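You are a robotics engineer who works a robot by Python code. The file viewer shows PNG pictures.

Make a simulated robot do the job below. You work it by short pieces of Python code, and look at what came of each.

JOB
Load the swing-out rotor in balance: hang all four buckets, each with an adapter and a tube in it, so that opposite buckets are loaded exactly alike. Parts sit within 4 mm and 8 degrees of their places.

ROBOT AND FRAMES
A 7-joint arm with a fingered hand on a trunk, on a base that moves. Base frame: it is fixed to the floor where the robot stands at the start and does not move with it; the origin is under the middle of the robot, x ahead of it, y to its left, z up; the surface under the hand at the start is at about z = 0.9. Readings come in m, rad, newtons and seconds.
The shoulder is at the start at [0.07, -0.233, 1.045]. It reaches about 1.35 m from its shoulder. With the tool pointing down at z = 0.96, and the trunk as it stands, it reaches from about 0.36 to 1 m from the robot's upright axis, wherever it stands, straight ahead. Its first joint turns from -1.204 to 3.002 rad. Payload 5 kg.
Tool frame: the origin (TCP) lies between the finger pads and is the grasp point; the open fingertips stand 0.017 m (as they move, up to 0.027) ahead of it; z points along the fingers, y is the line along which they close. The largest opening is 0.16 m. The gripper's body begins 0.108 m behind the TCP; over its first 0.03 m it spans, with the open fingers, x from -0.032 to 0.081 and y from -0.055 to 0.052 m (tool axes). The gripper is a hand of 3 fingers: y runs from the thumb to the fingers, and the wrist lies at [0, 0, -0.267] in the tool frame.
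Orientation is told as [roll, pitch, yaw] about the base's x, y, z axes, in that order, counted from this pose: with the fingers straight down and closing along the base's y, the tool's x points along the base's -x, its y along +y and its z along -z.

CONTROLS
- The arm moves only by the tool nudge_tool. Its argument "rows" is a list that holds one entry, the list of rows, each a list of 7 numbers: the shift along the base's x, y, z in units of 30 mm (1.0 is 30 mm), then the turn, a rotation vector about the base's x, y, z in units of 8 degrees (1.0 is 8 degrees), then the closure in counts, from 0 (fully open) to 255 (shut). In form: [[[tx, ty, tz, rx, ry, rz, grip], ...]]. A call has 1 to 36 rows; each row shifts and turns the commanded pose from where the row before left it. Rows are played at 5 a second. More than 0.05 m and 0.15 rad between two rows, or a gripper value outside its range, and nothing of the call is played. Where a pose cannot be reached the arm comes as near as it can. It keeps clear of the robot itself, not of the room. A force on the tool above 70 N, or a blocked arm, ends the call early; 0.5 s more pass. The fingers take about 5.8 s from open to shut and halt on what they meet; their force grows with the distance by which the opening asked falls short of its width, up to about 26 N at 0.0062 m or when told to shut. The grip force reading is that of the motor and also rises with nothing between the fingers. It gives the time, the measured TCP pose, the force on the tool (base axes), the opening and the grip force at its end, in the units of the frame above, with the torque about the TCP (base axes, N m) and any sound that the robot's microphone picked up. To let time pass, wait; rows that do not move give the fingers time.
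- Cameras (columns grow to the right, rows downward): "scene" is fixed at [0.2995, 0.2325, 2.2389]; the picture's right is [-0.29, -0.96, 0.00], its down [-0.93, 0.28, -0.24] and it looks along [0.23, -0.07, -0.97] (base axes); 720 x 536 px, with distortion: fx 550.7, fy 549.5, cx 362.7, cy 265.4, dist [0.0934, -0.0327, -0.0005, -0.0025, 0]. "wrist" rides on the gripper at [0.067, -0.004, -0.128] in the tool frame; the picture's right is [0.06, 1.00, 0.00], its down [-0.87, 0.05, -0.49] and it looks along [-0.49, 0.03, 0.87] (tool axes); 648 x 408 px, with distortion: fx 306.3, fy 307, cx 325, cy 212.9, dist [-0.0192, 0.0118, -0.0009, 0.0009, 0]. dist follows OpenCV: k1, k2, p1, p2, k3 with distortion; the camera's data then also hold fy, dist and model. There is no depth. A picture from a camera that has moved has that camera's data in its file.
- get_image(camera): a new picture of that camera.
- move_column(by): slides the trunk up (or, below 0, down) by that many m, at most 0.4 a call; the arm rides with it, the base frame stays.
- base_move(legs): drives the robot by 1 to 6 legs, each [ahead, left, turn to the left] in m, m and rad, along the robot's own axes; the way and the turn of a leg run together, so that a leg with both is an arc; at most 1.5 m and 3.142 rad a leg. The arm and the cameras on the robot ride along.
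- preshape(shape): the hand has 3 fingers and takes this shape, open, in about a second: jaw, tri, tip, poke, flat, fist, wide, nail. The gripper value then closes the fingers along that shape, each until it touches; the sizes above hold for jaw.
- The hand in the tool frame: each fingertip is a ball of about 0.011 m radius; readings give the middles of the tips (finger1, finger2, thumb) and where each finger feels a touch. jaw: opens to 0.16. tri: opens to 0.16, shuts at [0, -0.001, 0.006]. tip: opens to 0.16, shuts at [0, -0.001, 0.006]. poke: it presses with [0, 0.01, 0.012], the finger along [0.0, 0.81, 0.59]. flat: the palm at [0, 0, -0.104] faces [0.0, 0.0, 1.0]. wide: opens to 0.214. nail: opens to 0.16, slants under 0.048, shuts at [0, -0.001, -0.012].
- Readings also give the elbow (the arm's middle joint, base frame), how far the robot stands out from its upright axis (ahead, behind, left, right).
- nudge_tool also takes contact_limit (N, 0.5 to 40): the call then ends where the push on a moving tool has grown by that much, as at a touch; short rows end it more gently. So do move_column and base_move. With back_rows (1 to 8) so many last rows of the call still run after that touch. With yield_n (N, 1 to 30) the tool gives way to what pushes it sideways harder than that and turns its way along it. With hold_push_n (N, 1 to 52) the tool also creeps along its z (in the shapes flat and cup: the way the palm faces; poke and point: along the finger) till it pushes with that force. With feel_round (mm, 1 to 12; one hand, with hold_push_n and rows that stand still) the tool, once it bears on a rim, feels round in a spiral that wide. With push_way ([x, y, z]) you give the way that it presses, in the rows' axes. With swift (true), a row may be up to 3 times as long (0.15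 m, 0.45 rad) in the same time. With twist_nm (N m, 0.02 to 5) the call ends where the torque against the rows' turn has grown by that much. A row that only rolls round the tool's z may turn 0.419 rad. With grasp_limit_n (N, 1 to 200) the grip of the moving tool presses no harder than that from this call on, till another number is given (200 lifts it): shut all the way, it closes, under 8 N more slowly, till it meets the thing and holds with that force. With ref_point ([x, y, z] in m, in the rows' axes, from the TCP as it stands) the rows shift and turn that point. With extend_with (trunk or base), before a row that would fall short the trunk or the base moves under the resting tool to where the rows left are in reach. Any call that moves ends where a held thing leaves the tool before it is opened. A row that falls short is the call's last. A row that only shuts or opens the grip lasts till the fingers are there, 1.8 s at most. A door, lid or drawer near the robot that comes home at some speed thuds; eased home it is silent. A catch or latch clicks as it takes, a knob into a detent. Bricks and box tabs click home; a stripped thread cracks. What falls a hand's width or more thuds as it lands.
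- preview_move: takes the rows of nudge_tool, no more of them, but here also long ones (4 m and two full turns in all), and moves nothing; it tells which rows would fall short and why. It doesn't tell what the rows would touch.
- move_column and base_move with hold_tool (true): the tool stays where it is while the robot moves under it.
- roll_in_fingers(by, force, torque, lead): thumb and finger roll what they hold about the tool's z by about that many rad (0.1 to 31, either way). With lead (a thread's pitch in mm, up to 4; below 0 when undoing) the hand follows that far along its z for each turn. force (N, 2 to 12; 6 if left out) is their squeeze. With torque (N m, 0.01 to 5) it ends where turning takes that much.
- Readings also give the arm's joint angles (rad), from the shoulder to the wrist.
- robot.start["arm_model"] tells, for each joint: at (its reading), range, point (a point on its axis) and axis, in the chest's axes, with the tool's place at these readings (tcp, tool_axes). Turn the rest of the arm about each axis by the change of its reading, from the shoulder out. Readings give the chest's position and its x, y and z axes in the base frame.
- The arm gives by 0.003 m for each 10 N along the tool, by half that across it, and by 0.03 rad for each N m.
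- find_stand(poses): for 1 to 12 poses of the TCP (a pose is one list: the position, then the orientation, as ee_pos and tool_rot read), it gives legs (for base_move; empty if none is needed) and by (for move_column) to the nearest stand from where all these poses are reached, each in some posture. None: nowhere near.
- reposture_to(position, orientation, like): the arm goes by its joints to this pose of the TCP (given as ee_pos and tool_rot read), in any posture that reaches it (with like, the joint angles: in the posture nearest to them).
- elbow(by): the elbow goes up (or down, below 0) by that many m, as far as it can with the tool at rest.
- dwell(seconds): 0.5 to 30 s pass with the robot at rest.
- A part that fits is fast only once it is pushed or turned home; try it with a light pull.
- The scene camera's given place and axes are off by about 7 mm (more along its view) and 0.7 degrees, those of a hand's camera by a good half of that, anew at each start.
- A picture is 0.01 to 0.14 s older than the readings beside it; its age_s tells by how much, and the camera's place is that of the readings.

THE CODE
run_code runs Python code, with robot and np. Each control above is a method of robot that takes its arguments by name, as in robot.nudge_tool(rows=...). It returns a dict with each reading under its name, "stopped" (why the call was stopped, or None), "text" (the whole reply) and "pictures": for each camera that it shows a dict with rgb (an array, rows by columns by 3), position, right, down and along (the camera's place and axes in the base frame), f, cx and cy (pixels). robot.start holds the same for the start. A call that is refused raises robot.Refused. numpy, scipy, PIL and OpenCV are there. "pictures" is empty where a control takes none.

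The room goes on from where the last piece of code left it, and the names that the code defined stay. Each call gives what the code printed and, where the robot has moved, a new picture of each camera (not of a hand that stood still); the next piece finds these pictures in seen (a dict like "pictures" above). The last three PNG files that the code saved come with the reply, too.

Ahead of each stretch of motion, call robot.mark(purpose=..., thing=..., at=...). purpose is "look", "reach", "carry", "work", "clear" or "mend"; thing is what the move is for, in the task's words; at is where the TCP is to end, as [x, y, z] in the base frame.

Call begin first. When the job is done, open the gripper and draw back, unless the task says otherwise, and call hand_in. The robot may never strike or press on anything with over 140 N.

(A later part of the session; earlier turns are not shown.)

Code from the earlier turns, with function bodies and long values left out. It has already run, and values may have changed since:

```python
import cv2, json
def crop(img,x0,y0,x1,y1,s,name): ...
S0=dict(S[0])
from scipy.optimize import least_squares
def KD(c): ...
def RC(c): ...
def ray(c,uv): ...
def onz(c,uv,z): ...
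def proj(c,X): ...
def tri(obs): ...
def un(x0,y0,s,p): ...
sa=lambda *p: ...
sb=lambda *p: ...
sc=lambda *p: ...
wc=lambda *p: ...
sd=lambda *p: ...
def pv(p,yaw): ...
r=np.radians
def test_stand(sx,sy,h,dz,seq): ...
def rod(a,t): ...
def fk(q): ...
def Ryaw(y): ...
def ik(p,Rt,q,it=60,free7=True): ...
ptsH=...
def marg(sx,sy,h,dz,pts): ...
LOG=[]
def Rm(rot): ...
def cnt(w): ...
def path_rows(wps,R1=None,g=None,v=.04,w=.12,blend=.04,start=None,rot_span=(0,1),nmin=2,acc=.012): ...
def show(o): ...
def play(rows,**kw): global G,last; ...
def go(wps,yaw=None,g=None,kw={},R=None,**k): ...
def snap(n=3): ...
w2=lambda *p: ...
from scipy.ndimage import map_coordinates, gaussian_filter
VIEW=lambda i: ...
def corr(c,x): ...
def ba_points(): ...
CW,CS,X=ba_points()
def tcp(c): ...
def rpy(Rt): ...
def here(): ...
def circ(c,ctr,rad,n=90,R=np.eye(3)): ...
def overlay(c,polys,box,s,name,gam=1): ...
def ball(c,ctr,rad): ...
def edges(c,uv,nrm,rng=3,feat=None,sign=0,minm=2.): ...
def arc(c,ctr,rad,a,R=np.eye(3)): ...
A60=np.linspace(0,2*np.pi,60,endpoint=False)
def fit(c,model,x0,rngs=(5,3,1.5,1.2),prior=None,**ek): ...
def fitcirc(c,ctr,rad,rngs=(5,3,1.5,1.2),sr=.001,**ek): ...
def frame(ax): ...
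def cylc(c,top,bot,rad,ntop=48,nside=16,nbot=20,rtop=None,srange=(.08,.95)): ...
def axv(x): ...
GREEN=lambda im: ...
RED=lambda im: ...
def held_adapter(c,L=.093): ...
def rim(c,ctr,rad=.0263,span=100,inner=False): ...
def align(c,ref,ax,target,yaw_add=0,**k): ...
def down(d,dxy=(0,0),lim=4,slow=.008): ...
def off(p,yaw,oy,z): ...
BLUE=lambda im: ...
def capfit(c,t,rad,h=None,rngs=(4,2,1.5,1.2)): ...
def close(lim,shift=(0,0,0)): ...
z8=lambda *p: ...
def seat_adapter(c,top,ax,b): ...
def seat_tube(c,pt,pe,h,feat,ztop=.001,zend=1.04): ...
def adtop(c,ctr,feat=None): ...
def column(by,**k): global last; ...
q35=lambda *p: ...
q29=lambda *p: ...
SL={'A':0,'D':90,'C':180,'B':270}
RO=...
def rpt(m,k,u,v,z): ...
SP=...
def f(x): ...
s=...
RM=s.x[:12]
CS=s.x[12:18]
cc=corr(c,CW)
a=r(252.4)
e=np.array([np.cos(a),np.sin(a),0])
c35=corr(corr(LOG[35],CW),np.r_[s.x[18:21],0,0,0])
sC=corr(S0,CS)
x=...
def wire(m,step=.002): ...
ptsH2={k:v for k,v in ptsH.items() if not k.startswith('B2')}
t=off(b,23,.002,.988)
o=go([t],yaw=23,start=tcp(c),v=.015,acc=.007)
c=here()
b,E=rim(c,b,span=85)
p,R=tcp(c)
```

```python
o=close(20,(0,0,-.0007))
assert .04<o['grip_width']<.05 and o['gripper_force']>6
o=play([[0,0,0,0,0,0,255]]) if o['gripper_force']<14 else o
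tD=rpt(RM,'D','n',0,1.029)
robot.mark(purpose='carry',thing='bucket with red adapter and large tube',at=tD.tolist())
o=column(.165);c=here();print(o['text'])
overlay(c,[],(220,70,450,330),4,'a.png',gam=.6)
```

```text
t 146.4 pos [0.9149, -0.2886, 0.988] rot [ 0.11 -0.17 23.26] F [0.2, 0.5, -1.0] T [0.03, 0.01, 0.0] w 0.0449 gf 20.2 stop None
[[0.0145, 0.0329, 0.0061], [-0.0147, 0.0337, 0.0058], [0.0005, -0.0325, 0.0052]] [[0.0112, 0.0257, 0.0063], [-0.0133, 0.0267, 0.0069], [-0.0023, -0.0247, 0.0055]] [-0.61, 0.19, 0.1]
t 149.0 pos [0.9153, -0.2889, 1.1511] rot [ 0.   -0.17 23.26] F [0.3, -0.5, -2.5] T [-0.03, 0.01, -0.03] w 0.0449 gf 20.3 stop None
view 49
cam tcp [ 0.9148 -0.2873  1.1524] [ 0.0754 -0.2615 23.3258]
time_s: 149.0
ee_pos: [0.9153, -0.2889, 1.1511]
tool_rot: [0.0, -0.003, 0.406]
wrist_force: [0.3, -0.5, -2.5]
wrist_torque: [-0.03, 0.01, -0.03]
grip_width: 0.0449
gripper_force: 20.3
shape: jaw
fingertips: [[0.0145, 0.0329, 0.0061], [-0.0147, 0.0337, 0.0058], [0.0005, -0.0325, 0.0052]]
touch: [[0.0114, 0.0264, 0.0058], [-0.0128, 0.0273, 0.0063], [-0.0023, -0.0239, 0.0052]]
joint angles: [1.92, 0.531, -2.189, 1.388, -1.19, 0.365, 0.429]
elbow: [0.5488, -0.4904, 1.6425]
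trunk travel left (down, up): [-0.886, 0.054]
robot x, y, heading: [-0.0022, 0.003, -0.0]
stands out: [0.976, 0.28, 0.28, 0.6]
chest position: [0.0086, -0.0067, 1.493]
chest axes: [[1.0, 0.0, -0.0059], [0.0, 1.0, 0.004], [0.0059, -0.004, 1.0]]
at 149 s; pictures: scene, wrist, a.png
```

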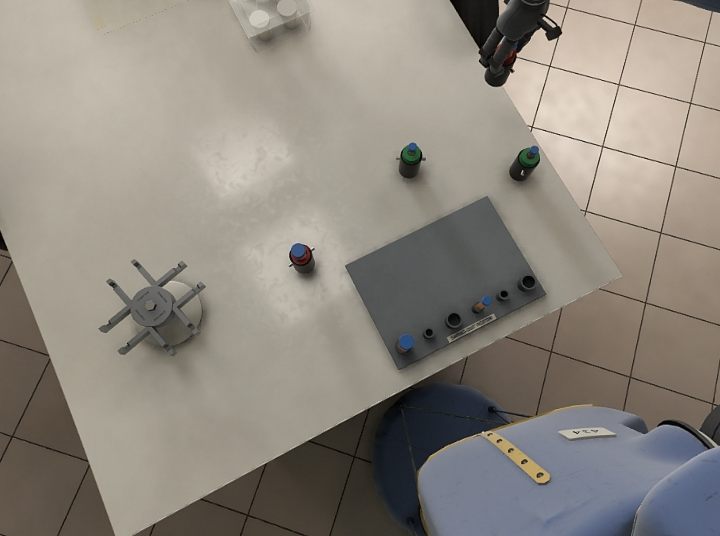

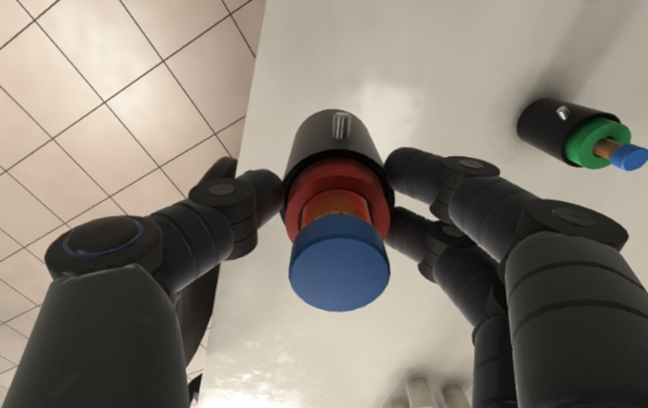

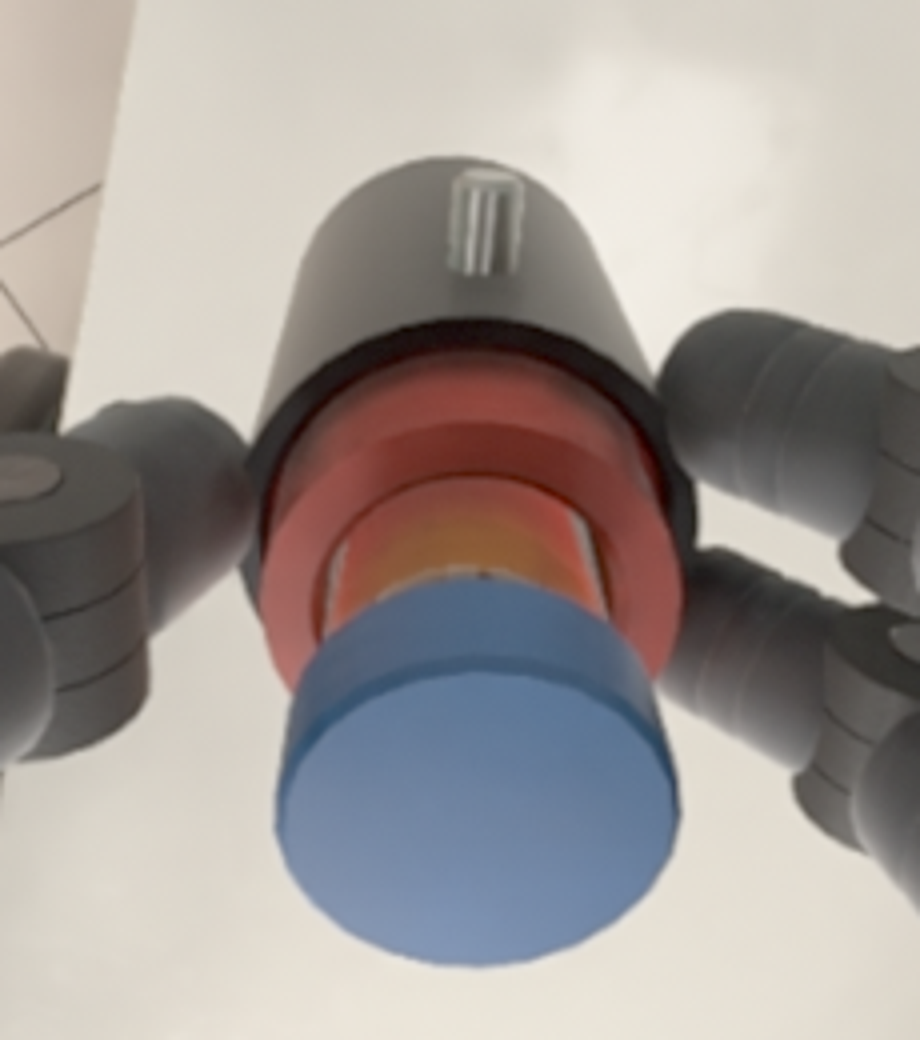

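```python
last=robot.base_move(legs=[[-.08,.443,0]]);show(last);print(last['robot x, y, heading'])
assert not last['stopped']
t=off(tD,26,.0026,1.122)
o=go([[t[0]+.01,t[1]-.025,1.15],t],yaw=26,blend=.05,v=.035,acc=.008);c=here();print(o['joint angles'])
cc=corr(c,CW)
overlay(c,[proj(cc,wire(RM))],(130,20,450,330),4,'a.png',gam=.7)
```

```text
t 151.6 pos [0.8351, 0.1622, 1.1537] rot [-0.11 -0.17 23.09] F [0.6, 0.2, -3.0] T [-0.03, 0.01, 0.0] w 0.0449 gf 19.5 stop None
[-0.078, 0.4522, 0.0]
t 156.6 pos [0.5889, 0.6988, 1.1212] rot [ 0.   -0.29 26.01] F [0.1, 0.6, -2.1] T [0.0, -0.02, 0.0] w 0.0448 gf 19.9 stop None
view 50
cam tcp [0.5896 0.6987 1.1215] [ 0.1134 -0.0822 26.0261]
[1.817, -0.072, -1.895, 1.614, -1.216, 0.222, 1.232]
at 157 s; pictures: scene, wrist, a.png
```

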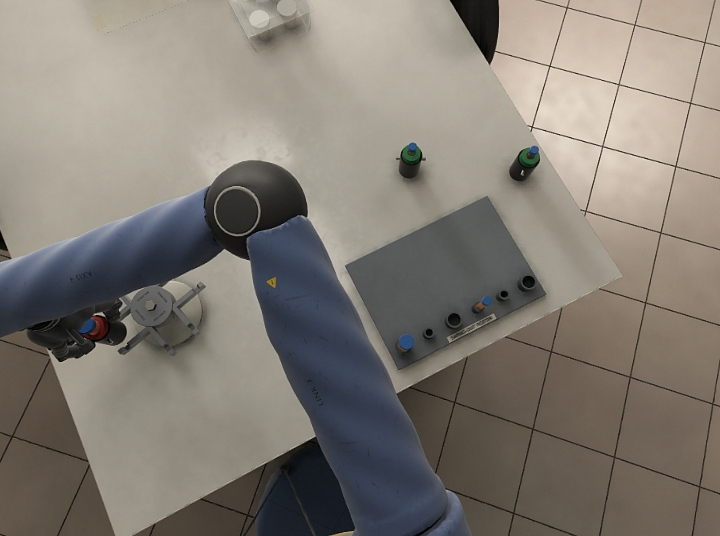

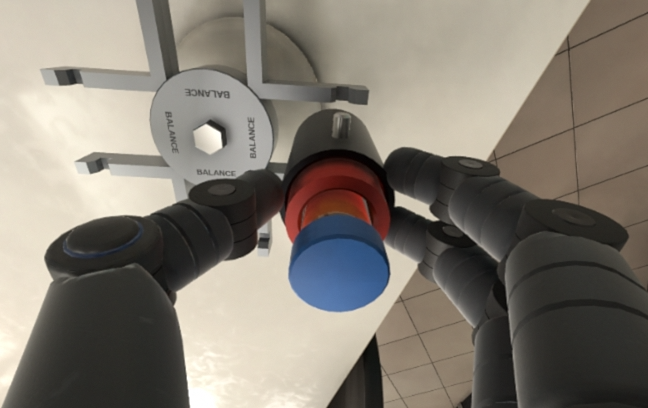

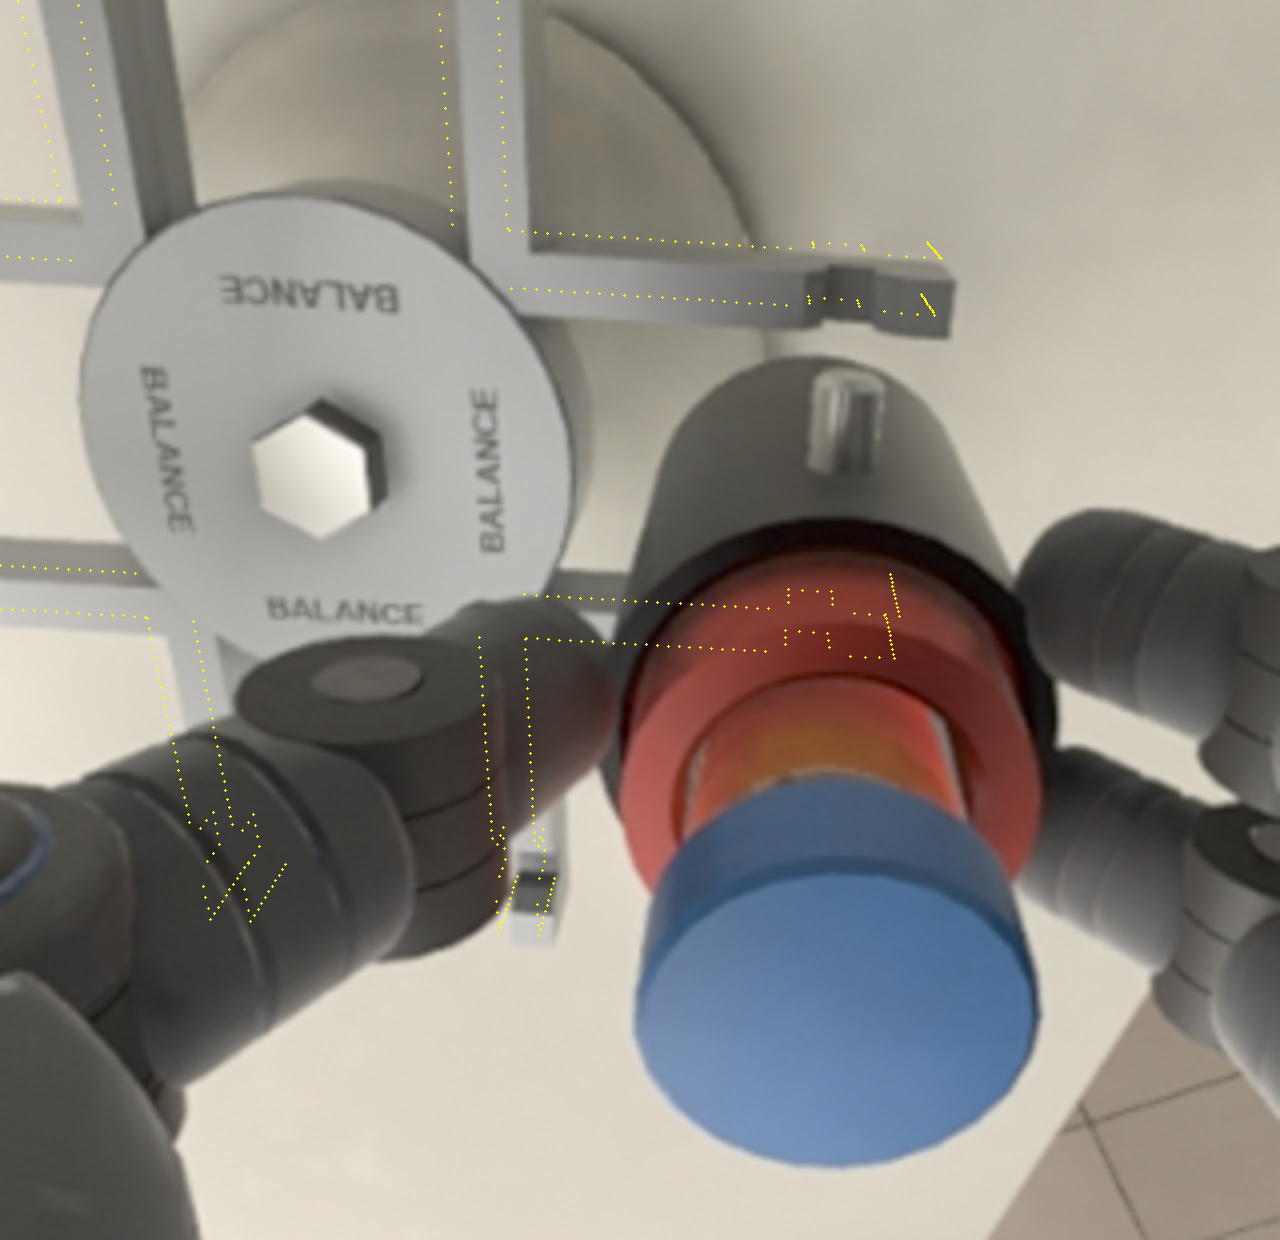

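```python
MASK=np.ones((408,648),np.uint8)
cv2.fillPoly(MASK,[np.array([(0,408),(0,370),(38,235),(90,212),(150,210),(186,192),(195,176),(255,163),(280,163),(296,116),(330,102),(366,114),(388,142),(500,152),(560,195),(635,215),(648,300),(648,408),(455,408),(440,300),(392,260),(385,305),(340,318),(290,300),(280,225),(262,225),(255,262),(190,305),(195,408)])],0)
def rotor_edges(cc,m,use):
    U=[];Nn=[]
    def seg(a,b_,n):
        u=proj(cc,np.linspace(a,b_,n));t=u[-1]-u[0];nn=np.array([t[1],-t[0]]);U.append(u);Nn.append(np.tile(nn/np.linalg.norm(nn),(n,1)))
    for k in 'ABCD':
        for v in ('+o','+i','-i','-o'): seg(rpt(m,k,.043,v,'t'),rpt(m,k,.082,v,'t'),12)
        for sg in (1,-1): seg(rpt(m,k,'e',sg*.030,'t'),rpt(m,k,'e',sg*.036,'t'),6)
    u,n=arc(cc,[m[0],m[1],m[3]+HUB[0]],HUB[1],A60);U.append(u);Nn.append(n)
    U=np.concatenate(U);Nn=np.concatenate(Nn)
    return (U,Nn) if use is None else (U[use],Nn[use])
HUB=[.0026,.0448]
def fit_rotor(c,m0,search=True,freez=False):
    cc=corr(c,CW);m0=m0.copy()
    def usable(m):
        U,_=rotor_edges(cc,m,None);i=np.round(U).astype(int);ok=(i[:,0]>4)&(i[:,0]<643)&(i[:,1]>4)&(i[:,1]<403);ok[ok]=MASK[i[ok,1],i[ok,0]]>0;return ok
    use=usable(m0)
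    if search:
        g=gaussian_filter(c['rgb'].mean(2),.8);gy,gx=np.gradient(g);best=None
        U0,N0=rotor_edges(cc,m0,use);e=np.eye(12)*.001;Jx=rotor_edges(cc,m0+e[0],use)[0]-U0;Jy=rotor_edges(cc,m0+e[1],use)[0]-U0;Jt=rotor_edges(cc,m0+e[2],use)[0]-U0
        for dx in np.arange(-8,8.1,.7):
            for dy in np.arange(-8,8.1,.7):
              for dt in (-30,-15,0,15,30):
                U=U0+dx*Jx+dy*Jy+dt*Jt;co=[U[:,1],U[:,0]]
                sc__=np.minimum(np.abs(map_coordinates(gx,co,order=1)*N0[:,0]+map_coordinates(gy,co,order=1)*N0[:,1]),10).sum()
                if best is None or sc__>best[0]:best=(sc__,dx,dy,dt)
        m0[:3]+=np.array(best[1:])*.001;use=usable(m0)
    n=4 if freez else 3
    x,E,q=fit(cc,lambda x:rotor_edges(cc,np.r_[x,m0[n:]],use),m0[:n],rngs=(2.5,1.8,1.2,1.2),minm=1.5)
    m=np.r_[x,m0[n:]];print('rotor',m[[0,1,3]],round(np.degrees(m[2]),2),round(q,2));return m,E
def held_bucket(c,pin_uv=None,L=.083):
    cc=corr(c,CW);p,R=tcp(c);t=p+R@[-.001,.0026,-.0065];a0=np.arctan2(R[1,0],R[0,0])
    def m(x):
        ax=axv(x[3:5]*10);u,n=arc(cc,x[:3],.0263,a0+r(np.linspace(-55,65,36)),frame(ax));u2,n2=cylc(cc,x[:3],x[:3]-L*ax,.0263,0,16,24,srange=(.22,.95));return np.r_[u,u2],np.r_[n,n2]
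    x,E,q=fit(cc,m,[*t,0,0],rngs=(6,4,2,1.2,1.2),sign=1,prior=lambda x:np.repeat((x[2]-p[2]-ZB)/.0007*.3,6));top=x[:3];ax=axv(x[3:5]*10)
    print('bucket',top,'tilt',np.degrees(x[3:5]*10),'in tool',R.T@(top-p),np.degrees(R.T@ax)[:2],round(q,2));return top,ax,E
def pin_yaw(c,top,ax,uv):
    cc=corr(c,CW);ctr=top-.019*ax;d=ray(cc,uv);P_=cc['position']+d*((ctr-cc['position'])@ax)/(d@ax);e=ctr-P_
    return np.degrees(np.arctan2(e[1],e[0])),np.linalg.norm(e)
ZB=.0058;top,ax,E=held_bucket(LOG[48]);print(pin_yaw(LOG[48],top,ax,un(220,70,4,(491,180))))
ZB=.0065;top,ax,E=held_bucket(LOG[49]);print(pin_yaw(LOG[49],top,ax,un(220,70,4,(488,186))))
p49,R49=tcp(LOG[49]);HT,HA=R49.T@(top-p49),R49.T@ax
m,E1=fit_rotor(c,RM);m2,E1=fit_rotor(c,m,False,True)
top,ax,E=held_bucket(c);print(pin_yaw(c,top,ax,un(220,70,4,(488,186))))
print(rpt(m,'D','n',0,'t'),rpt(m2,'D','n',0,'t'))
overlay(c,[E,E1],(30,0,450,270),3,'a.png',gam=.7)
overlay(c,[proj(cc,wire(m2,.001))],(300,70,380,145),12,'b.png',gam=.7)
```

```text
bucket [ 0.9147 -0.2868  0.9951] tilt [-0.2608 -0.2516] in tool [-0.0003  0.0026 -0.0061] [ 0.0802 -0.1399] 0.8
(np.float64(22.312055502449113), np.float64(0.03518857020258928))
bucket [ 0.9143 -0.2847  1.1603] tilt [-0.4007 -0.0384] in tool [-0.0007  0.0027 -0.0079] [0.1216 0.1988] 0.96
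(np.float64(23.016317411496736), np.float64(0.03527283989213393))
rotor [0.6302 0.623  1.0236] 25.81 0.58
rotor [0.6304 0.6227 1.0227] 25.7 0.64
bucket [0.589  0.7012 1.1296] tilt [-0.1553 -0.0399] in tool [-0.0006  0.0026 -0.0081] [0.0749 0.1456] 0.93
(np.float64(25.66029941462454), np.float64(0.03524871252628174))
[0.589  0.7081 1.0236] [0.5895 0.7079 1.0227]
at 157 s; pictures: a.png, b.png
```

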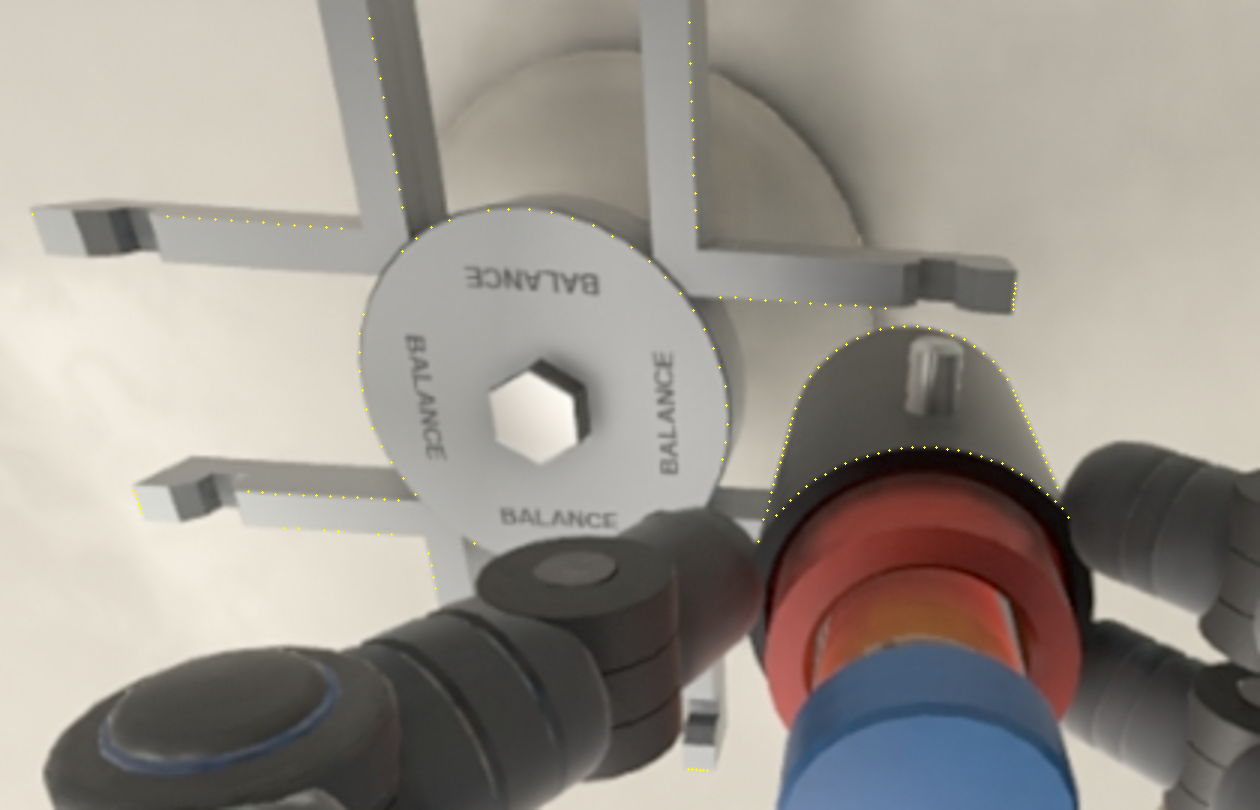

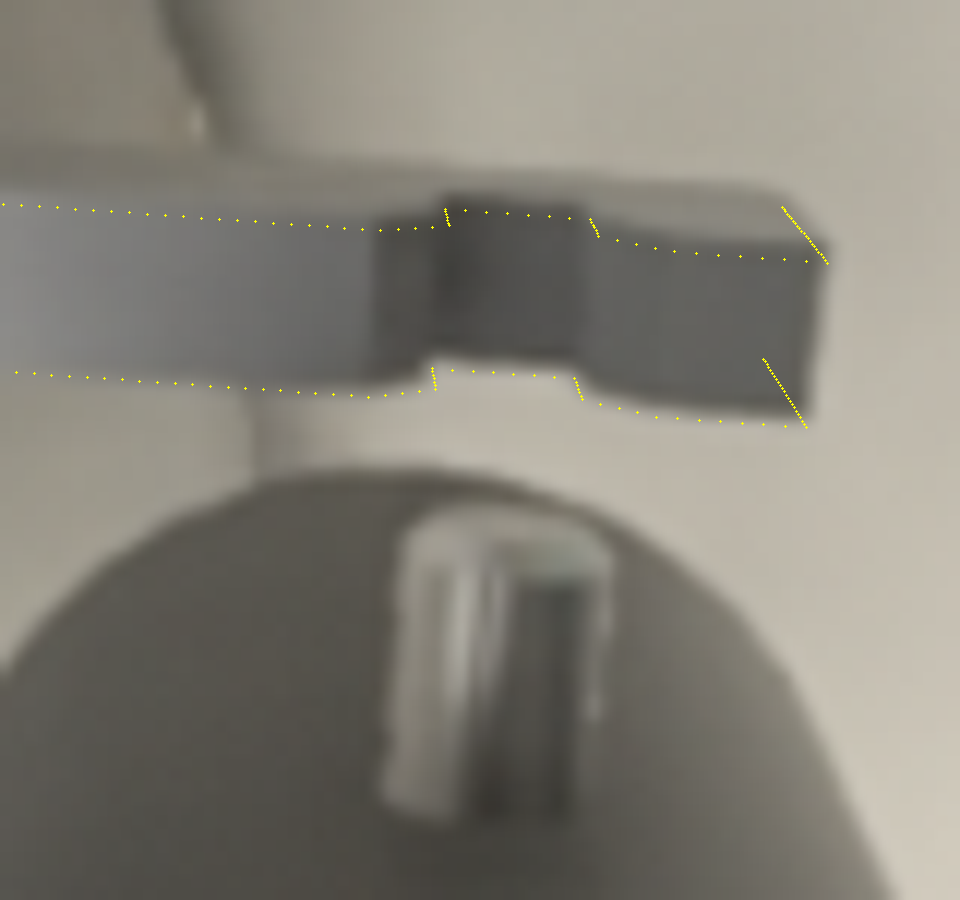

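```python
U,_=rotor_edges(cc,m,None);i=np.round(U).astype(int);use=(i[:,0]>4)&(i[:,0]<643)&(i[:,1]>4)&(i[:,1]<403);use[use]=MASK[i[use,1],i[use,0]]>0
def mk(x):
    mm=m.copy();mm[:3]=x[:3];mm[4]=x[3];mm[8]=x[4];mm[9]=x[5];HUB[:]=x[6:8];return mm
x,E1,q=fit(cc,lambda x:rotor_edges(cc,mk(x),use),[*m[:3],.112,.029,.039,.003,.045],rngs=(2,1.5,1.2,1.2),minm=1.5);print(x,np.degrees(x[2]),q)
m=mk(x);m[5]=.0940
print(rpt(m,'D','n',0,'t'))
overlay(c,[E1,proj(cc,wire(m,.002))],(30,0,450,270),3,'a.png',gam=.7)
overlay(c,[proj(cc,wire(m,.001))],(300,70,380,145),10,'b.png',gam=.7)
overlay(c,[proj(cc,wire(m,.001))],(35,60,125,180),8,'c.png',gam=.7)
```

```text
[0.63   0.6228 0.454  0.1118 0.0278 0.0378 0.0025 0.0445] 26.011963579385775 0.9481865284974094
[0.5888 0.7073 1.0236]
at 157 s; pictures: a.png, b.png, c.png
```

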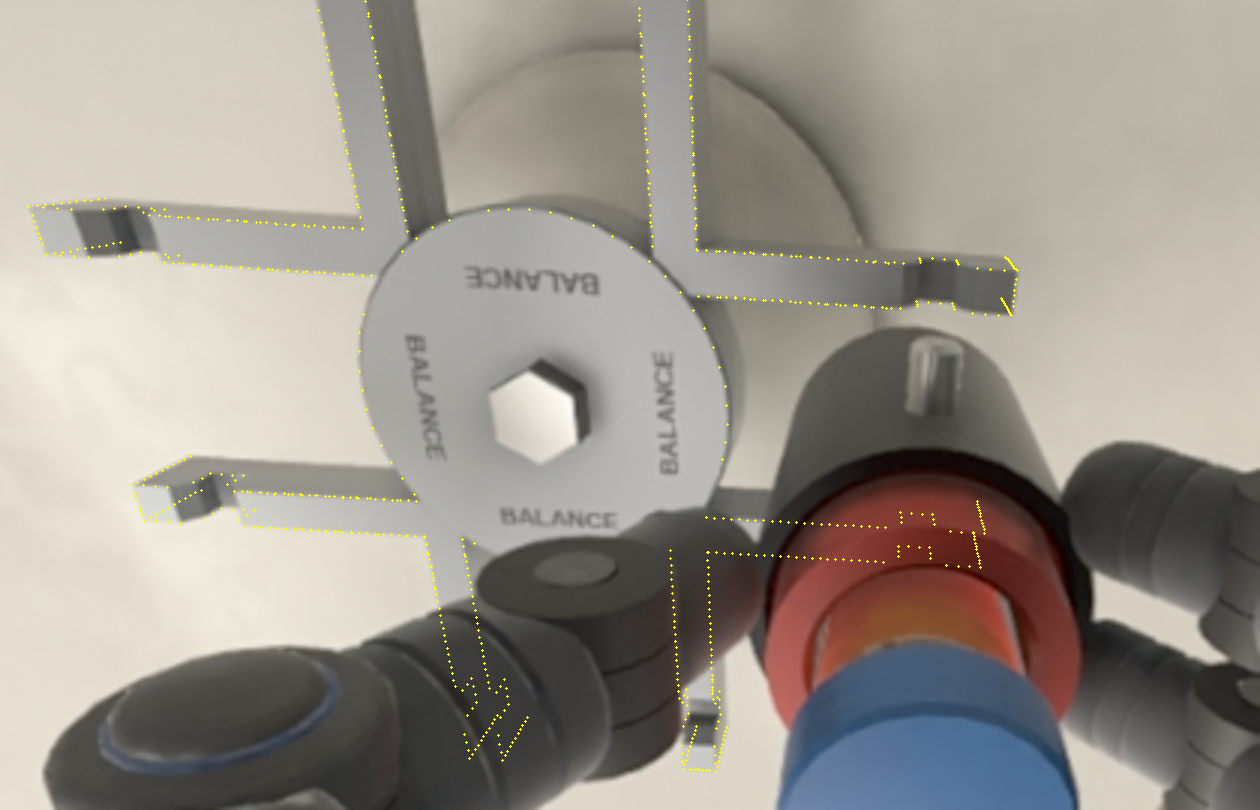

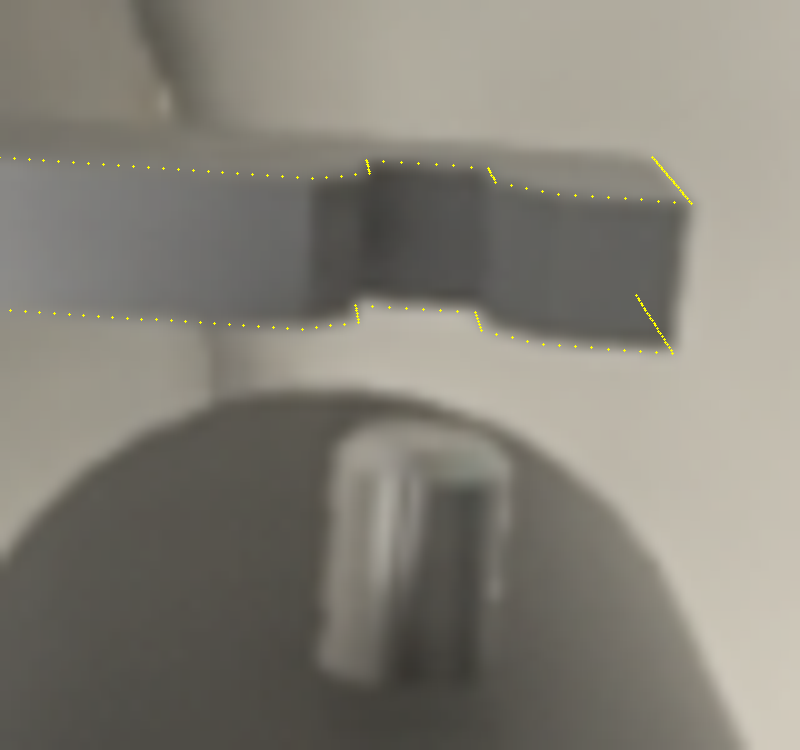

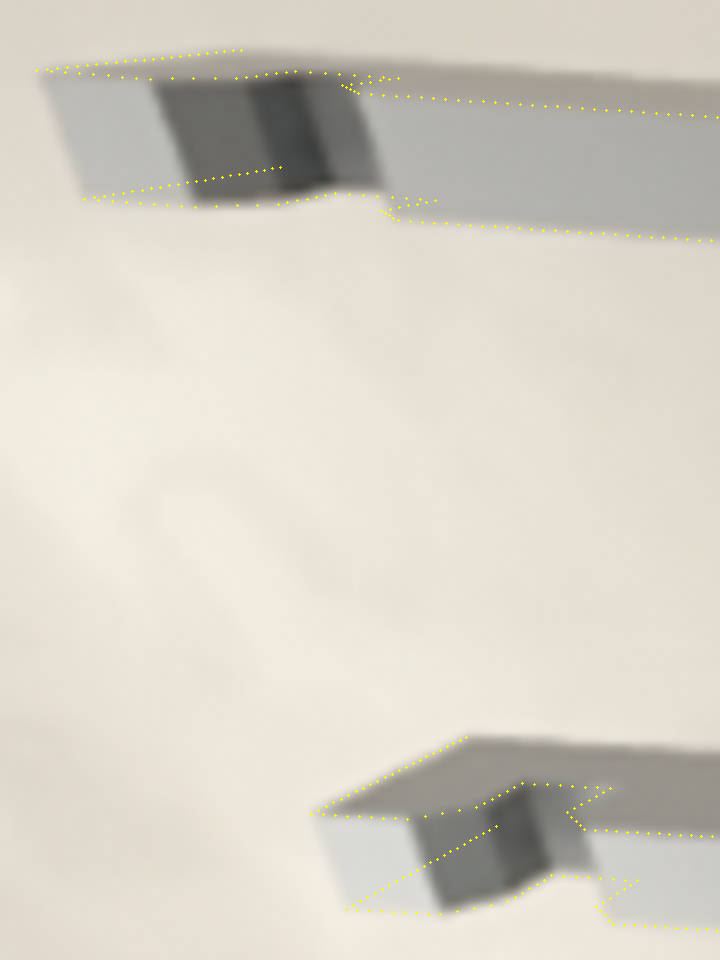

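```python
m[5]=.0937;RM2=m.copy();ZB=.008
def rel(c,m,k,pin,search=True):
    m,E1=fit_rotor(c,m,search);top,ax,E=held_bucket(c);py,pl=pin_yaw(c,top,ax,pin)
    tg=rpt(m,k,'n',0,'t');dy=(np.degrees(m[2])+SL[k]+90-py+90)%180-90
    a=m[2]+r(SL[k]);Ru=np.array([[np.cos(a),np.sin(a)],[-np.sin(a),np.cos(a)]])
    print('pins-notch (u,v)',Ru@(top-.019*ax-tg)[:2],'foot',Ru@(top-.083*ax-tg)[:2],'rim over fork',round(top[2]-m[3],4),'dyaw',round(dy,2))
    overlay(c,[E,E1],(100,0,560,320),3,'a.png',gam=.7)
    return m,top,ax,tg,dy
PIN=un(220,70,4,(488,186))
m,top,ax,tg,dy=rel(c,m,'D',PIN,False)
o=align(c,top,ax,tg+[0,0,.087],yaw_add=dy,v=.012,acc=.006);c=here()
m,top,ax,tg,dy=rel(c,m,'D',PIN)
d=(tg-(top-.06*ax))[:2];assert np.linalg.norm(d)<.003
o=down(top[2]-m[3]-.027,d*.9,lim=4,slow=.002);c=here()
m,top,ax,tg,dy=rel(c,m,'D',PIN);fit_rotor(c,m,False,True)
```

```text
rotor [0.63   0.6228 1.0236] 26.01 0.95
bucket [0.589  0.7012 1.1297] tilt [-0.1667 -0.0496] in tool [-0.0006  0.0026 -0.0082] [0.0894 0.1419] 0.93
pins-notch (u,v) [-0.0053  0.0024] foot [-0.0053  0.0022] rim over fork 0.1061 dyaw 0.35
t 157.7 pos [0.5883, 0.7045, 1.1034] rot [-0.17  0.34 26.47] F [0.5, 0.5, -3.0] T [-0.02, -0.02, 0.01] w 0.0448 gf 19.9 stop None
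view 51
cam tcp [0.5882 0.7054 1.1038] [-0.1874  0.2338 26.4547]
rotor [0.6294 0.6237 1.0236] 25.94 0.91
bucket [0.5876 0.708  1.112 ] tilt [-0.0014  0.3775] in tool [-0.0006  0.0026 -0.0082] [0.067  0.1512] 0.95
pins-notch (u,v) [0.0003 0.0008] foot [-0.0001  0.001 ] rim over fork 0.0883 dyaw -0.16
t 160.8 pos [0.5913, 0.7041, 1.04] rot [-0.11  0.29 26.41] F [-0.9, -0.1, -3.5] T [0.0, -0.01, 0.04] w 0.0448 gf 20.1 stop None
view 52
cam tcp [0.5902 0.7047 1.0413] [-0.2259  0.2464 26.4684]
rotor [0.629  0.624  1.0236] 25.75 0.56
bucket [0.5896 0.7074 1.0492] tilt [0.1178 0.5811] in tool [-0.0006  0.0026 -0.008 ] [-0.118   0.2418] 0.77
pins-notch (u,v) [-0.0016 -0.0006] foot [-0.0022 -0.0002] rim over fork 0.0256 dyaw -0.33
rotor [0.6297 0.6236 1.0224] 25.97 0.96
at 161 s; pictures: scene, wrist, a.png
```

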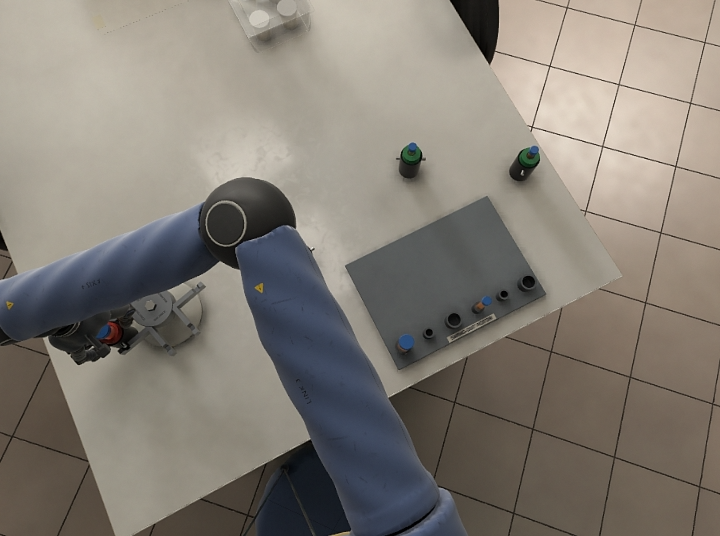

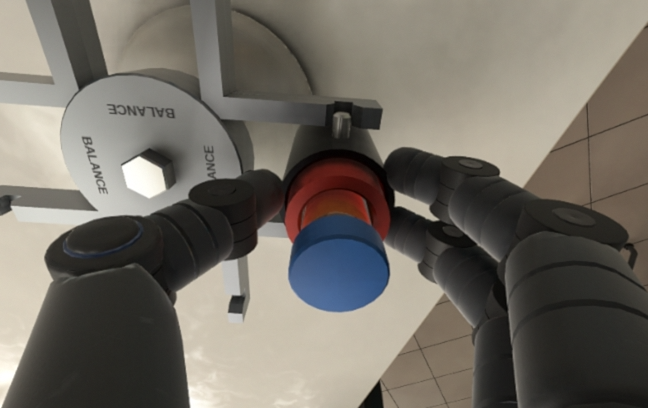

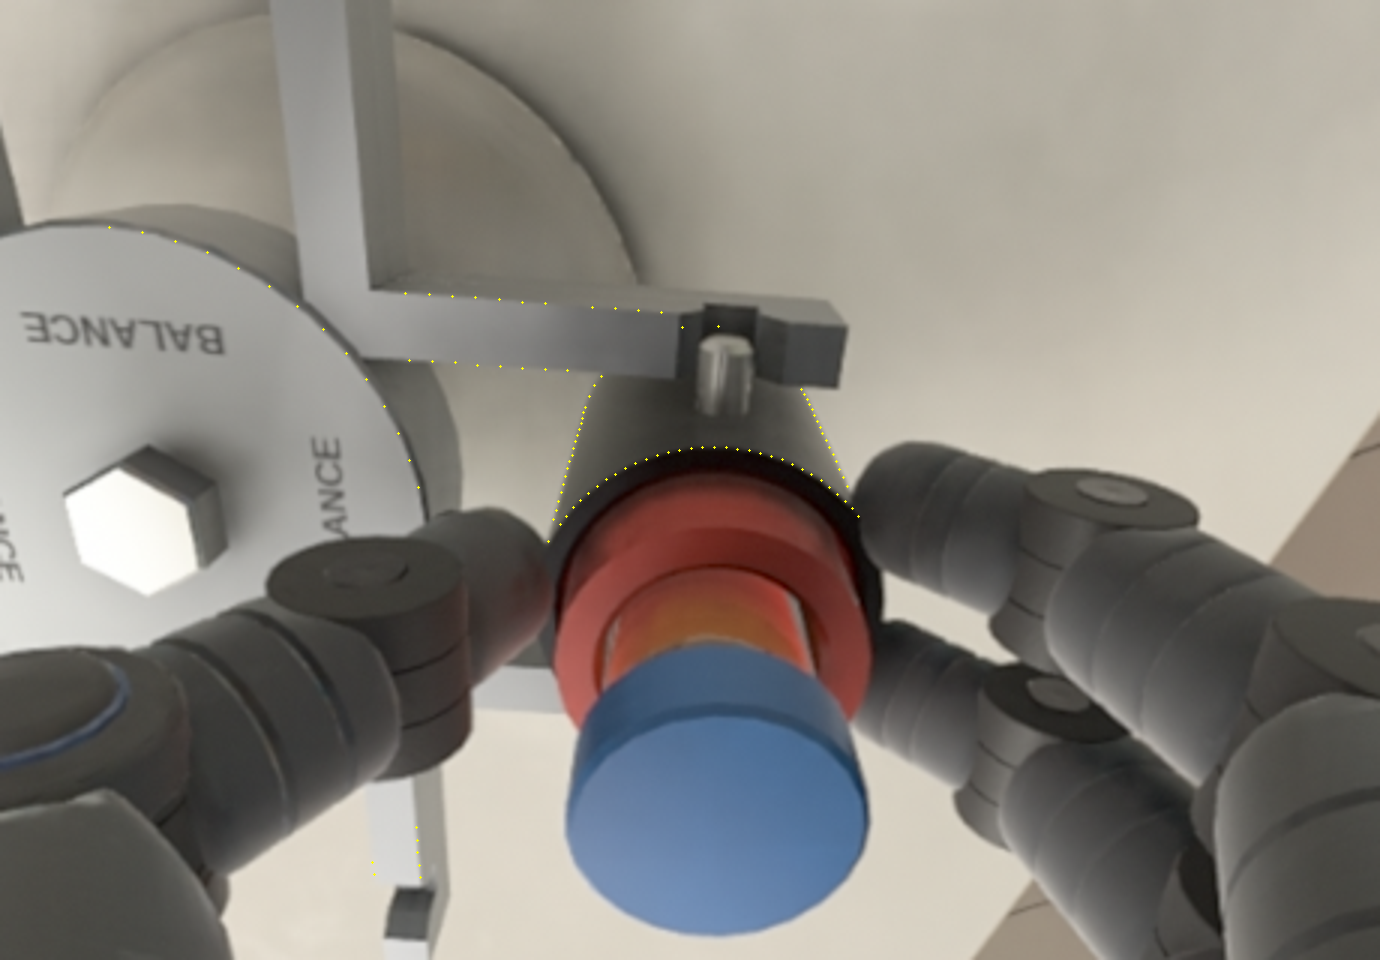

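```python
def rel(c,m,k,pin,search=True,hold=None):
    m,E1=fit_rotor(c,m,search,True);m,E1=fit_rotor(c,m,False,True)
    if hold is None: top,ax,E=held_bucket(c)
    else:
        held_bucket(c);p,R=tcp(c);top=p+R@hold[0];ax=R@hold[1];E=np.zeros((0,2))
    py,pl=pin_yaw(c,top,ax,pin)
    tg=rpt(m,k,'n',0,'t');dy=(np.degrees(m[2])+SL[k]+90-py+90)%180-90
    a=m[2]+r(SL[k]);Ru=np.array([[np.cos(a),np.sin(a)],[-np.sin(a),np.cos(a)]])
    print('pins-notch (u,v)',Ru@(top-.019*ax-tg)[:2],'foot',Ru@(top-.083*ax-tg)[:2],'rim over fork',round(top[2]-m[3],4),'dyaw',round(dy,2))
    overlay(c,[E,E1],(100,0,560,320),3,'a.png',gam=.7)
    return m,top,ax,tg,dy
m,top,ax,tg,dy=rel(c,m,'D',PIN,False)
d=(tg-(top-.019*ax))[:2]
o=down(top[2]-m[3]-.0115+.003,d,lim=4,slow=.012);c=here();print(o['fingertips'],o.get('touch'))
m,top,ax,tg,dy=rel(c,m,'D',PIN)
```

```text
rotor [0.6297 0.6236 1.0224] 25.97 0.96
rotor [0.6297 0.6236 1.0224] 25.97 0.96
bucket [0.5896 0.7074 1.0492] tilt [0.1178 0.5811] in tool [-0.0006  0.0026 -0.008 ] [-0.118   0.2418] 0.77
pins-notch (u,v) [-0.001  -0.0006] foot [-0.0015 -0.0002] rim over fork 0.0268 dyaw -0.12
t 162.8 pos [0.588, 0.7065, 1.0281] rot [-0.29  0.17 26.53] F [0.9, -1.5, -0.9] T [-0.02, -0.05, 0.01] w 0.0448 gf 19.8 stop stopped in row 7: the force on the tool changed by as much as was asked; the commanded pose now lies on the row's line, as far along as the tool got
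view 53
cam tcp [0.5892 0.7056 1.028 ] [-0.247   0.1221 26.4381]
[[0.0145, 0.0329, 0.0061], [-0.0147, 0.0337, 0.0058], [0.0005, -0.0325, 0.0052]] [[0.0111, 0.0261, 0.0064], [-0.0133, 0.0276, 0.0053], [-0.0018, -0.0245, 0.0048]]
rotor [0.6299 0.6229 1.0226] 25.94 0.94
rotor [0.6299 0.6229 1.0226] 25.94 0.94
bucket [0.5887 0.7081 1.036 ] tilt [-0.7112  0.1724] in tool [-0.0006  0.0025 -0.008 ] [0.6822 0.224 ] 0.73
pins-notch (u,v) [ 0.0008 -0.0004] foot [ 0.0003 -0.001 ] rim over fork 0.0134 dyaw 0.15
at 163 s; pictures: scene, wrist, a.png
```

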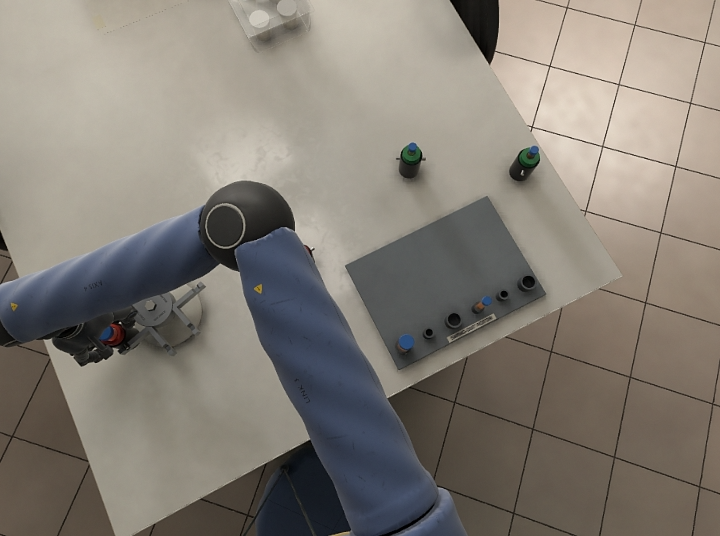

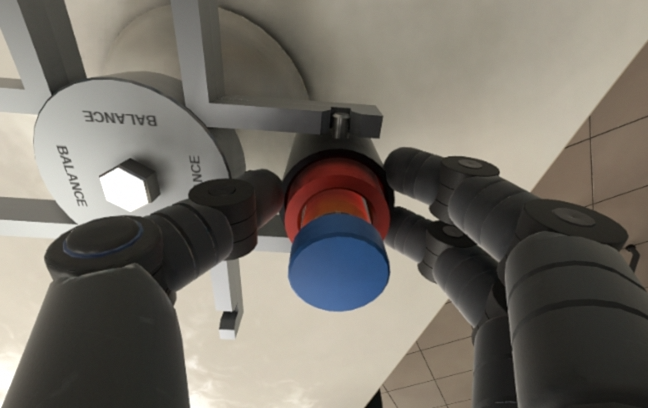

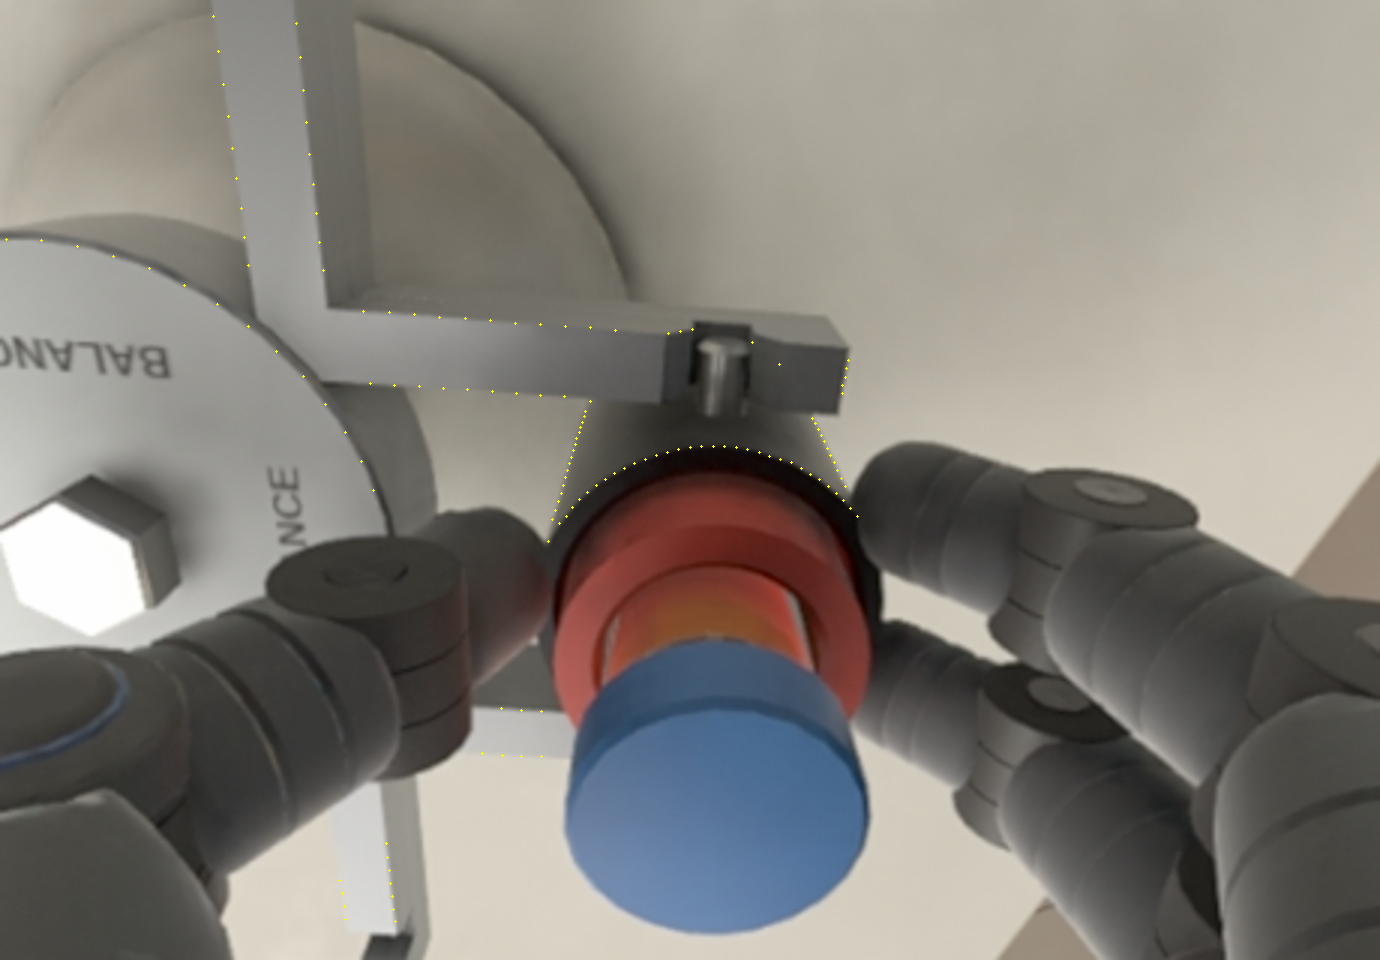

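```python
robot.mark(purpose='clear',thing='bucket with red adapter and large tube',at=[.589,.706,1.13])
o=play([[0,0,0,0,0,0,cnt(.054)]]);c=here();print(o['fingertips'],o.get('touch'),o.get('mean force'))
m,top,ax,tg,dy=rel(c,m,'D',PIN)
overlay(c,[],(290,90,400,170),10,'b.png',gam=.55)
s_=robot.get_image(camera='scene')['pictures']['scene'];crop(s_['rgb'],60,270,200,380,8,'c.png')
```

```text
t 164.6 pos [0.5877, 0.7054, 1.0268] rot [-0.29  0.29 26.41] F [-1.2, 1.3, 0.7] T [-0.07, 0.01, -0.04] w 0.0535 gf 0.0 stop None
view 54
cam tcp [0.5889 0.7075 1.028 ] [-0.2052  0.241  26.5226]
[[0.0151, 0.0376, 0.0057], [-0.0151, 0.0372, 0.0055], [0.0004, -0.0379, 0.004]] [None, None, [-0.0024, -0.0483, 0.0095]] [0.14, 0.23, 0.14]
rotor [0.6307 0.6246 1.0233] 26.01 0.91
rotor [0.6307 0.6246 1.0233] 26.01 0.91
bucket [0.5892 0.7095 1.036 ] tilt [-0.0694 -0.2024] in tool [-0.0011  0.0016 -0.008 ] [ 0.3934 -0.3553] 0.7
pins-notch (u,v) [0.0009 0.    ] foot [ 0.001  -0.0002] rim over fork 0.0128 dyaw 1.17
at 165 s; pictures: scene, wrist, a.png, b.png, c.png
```

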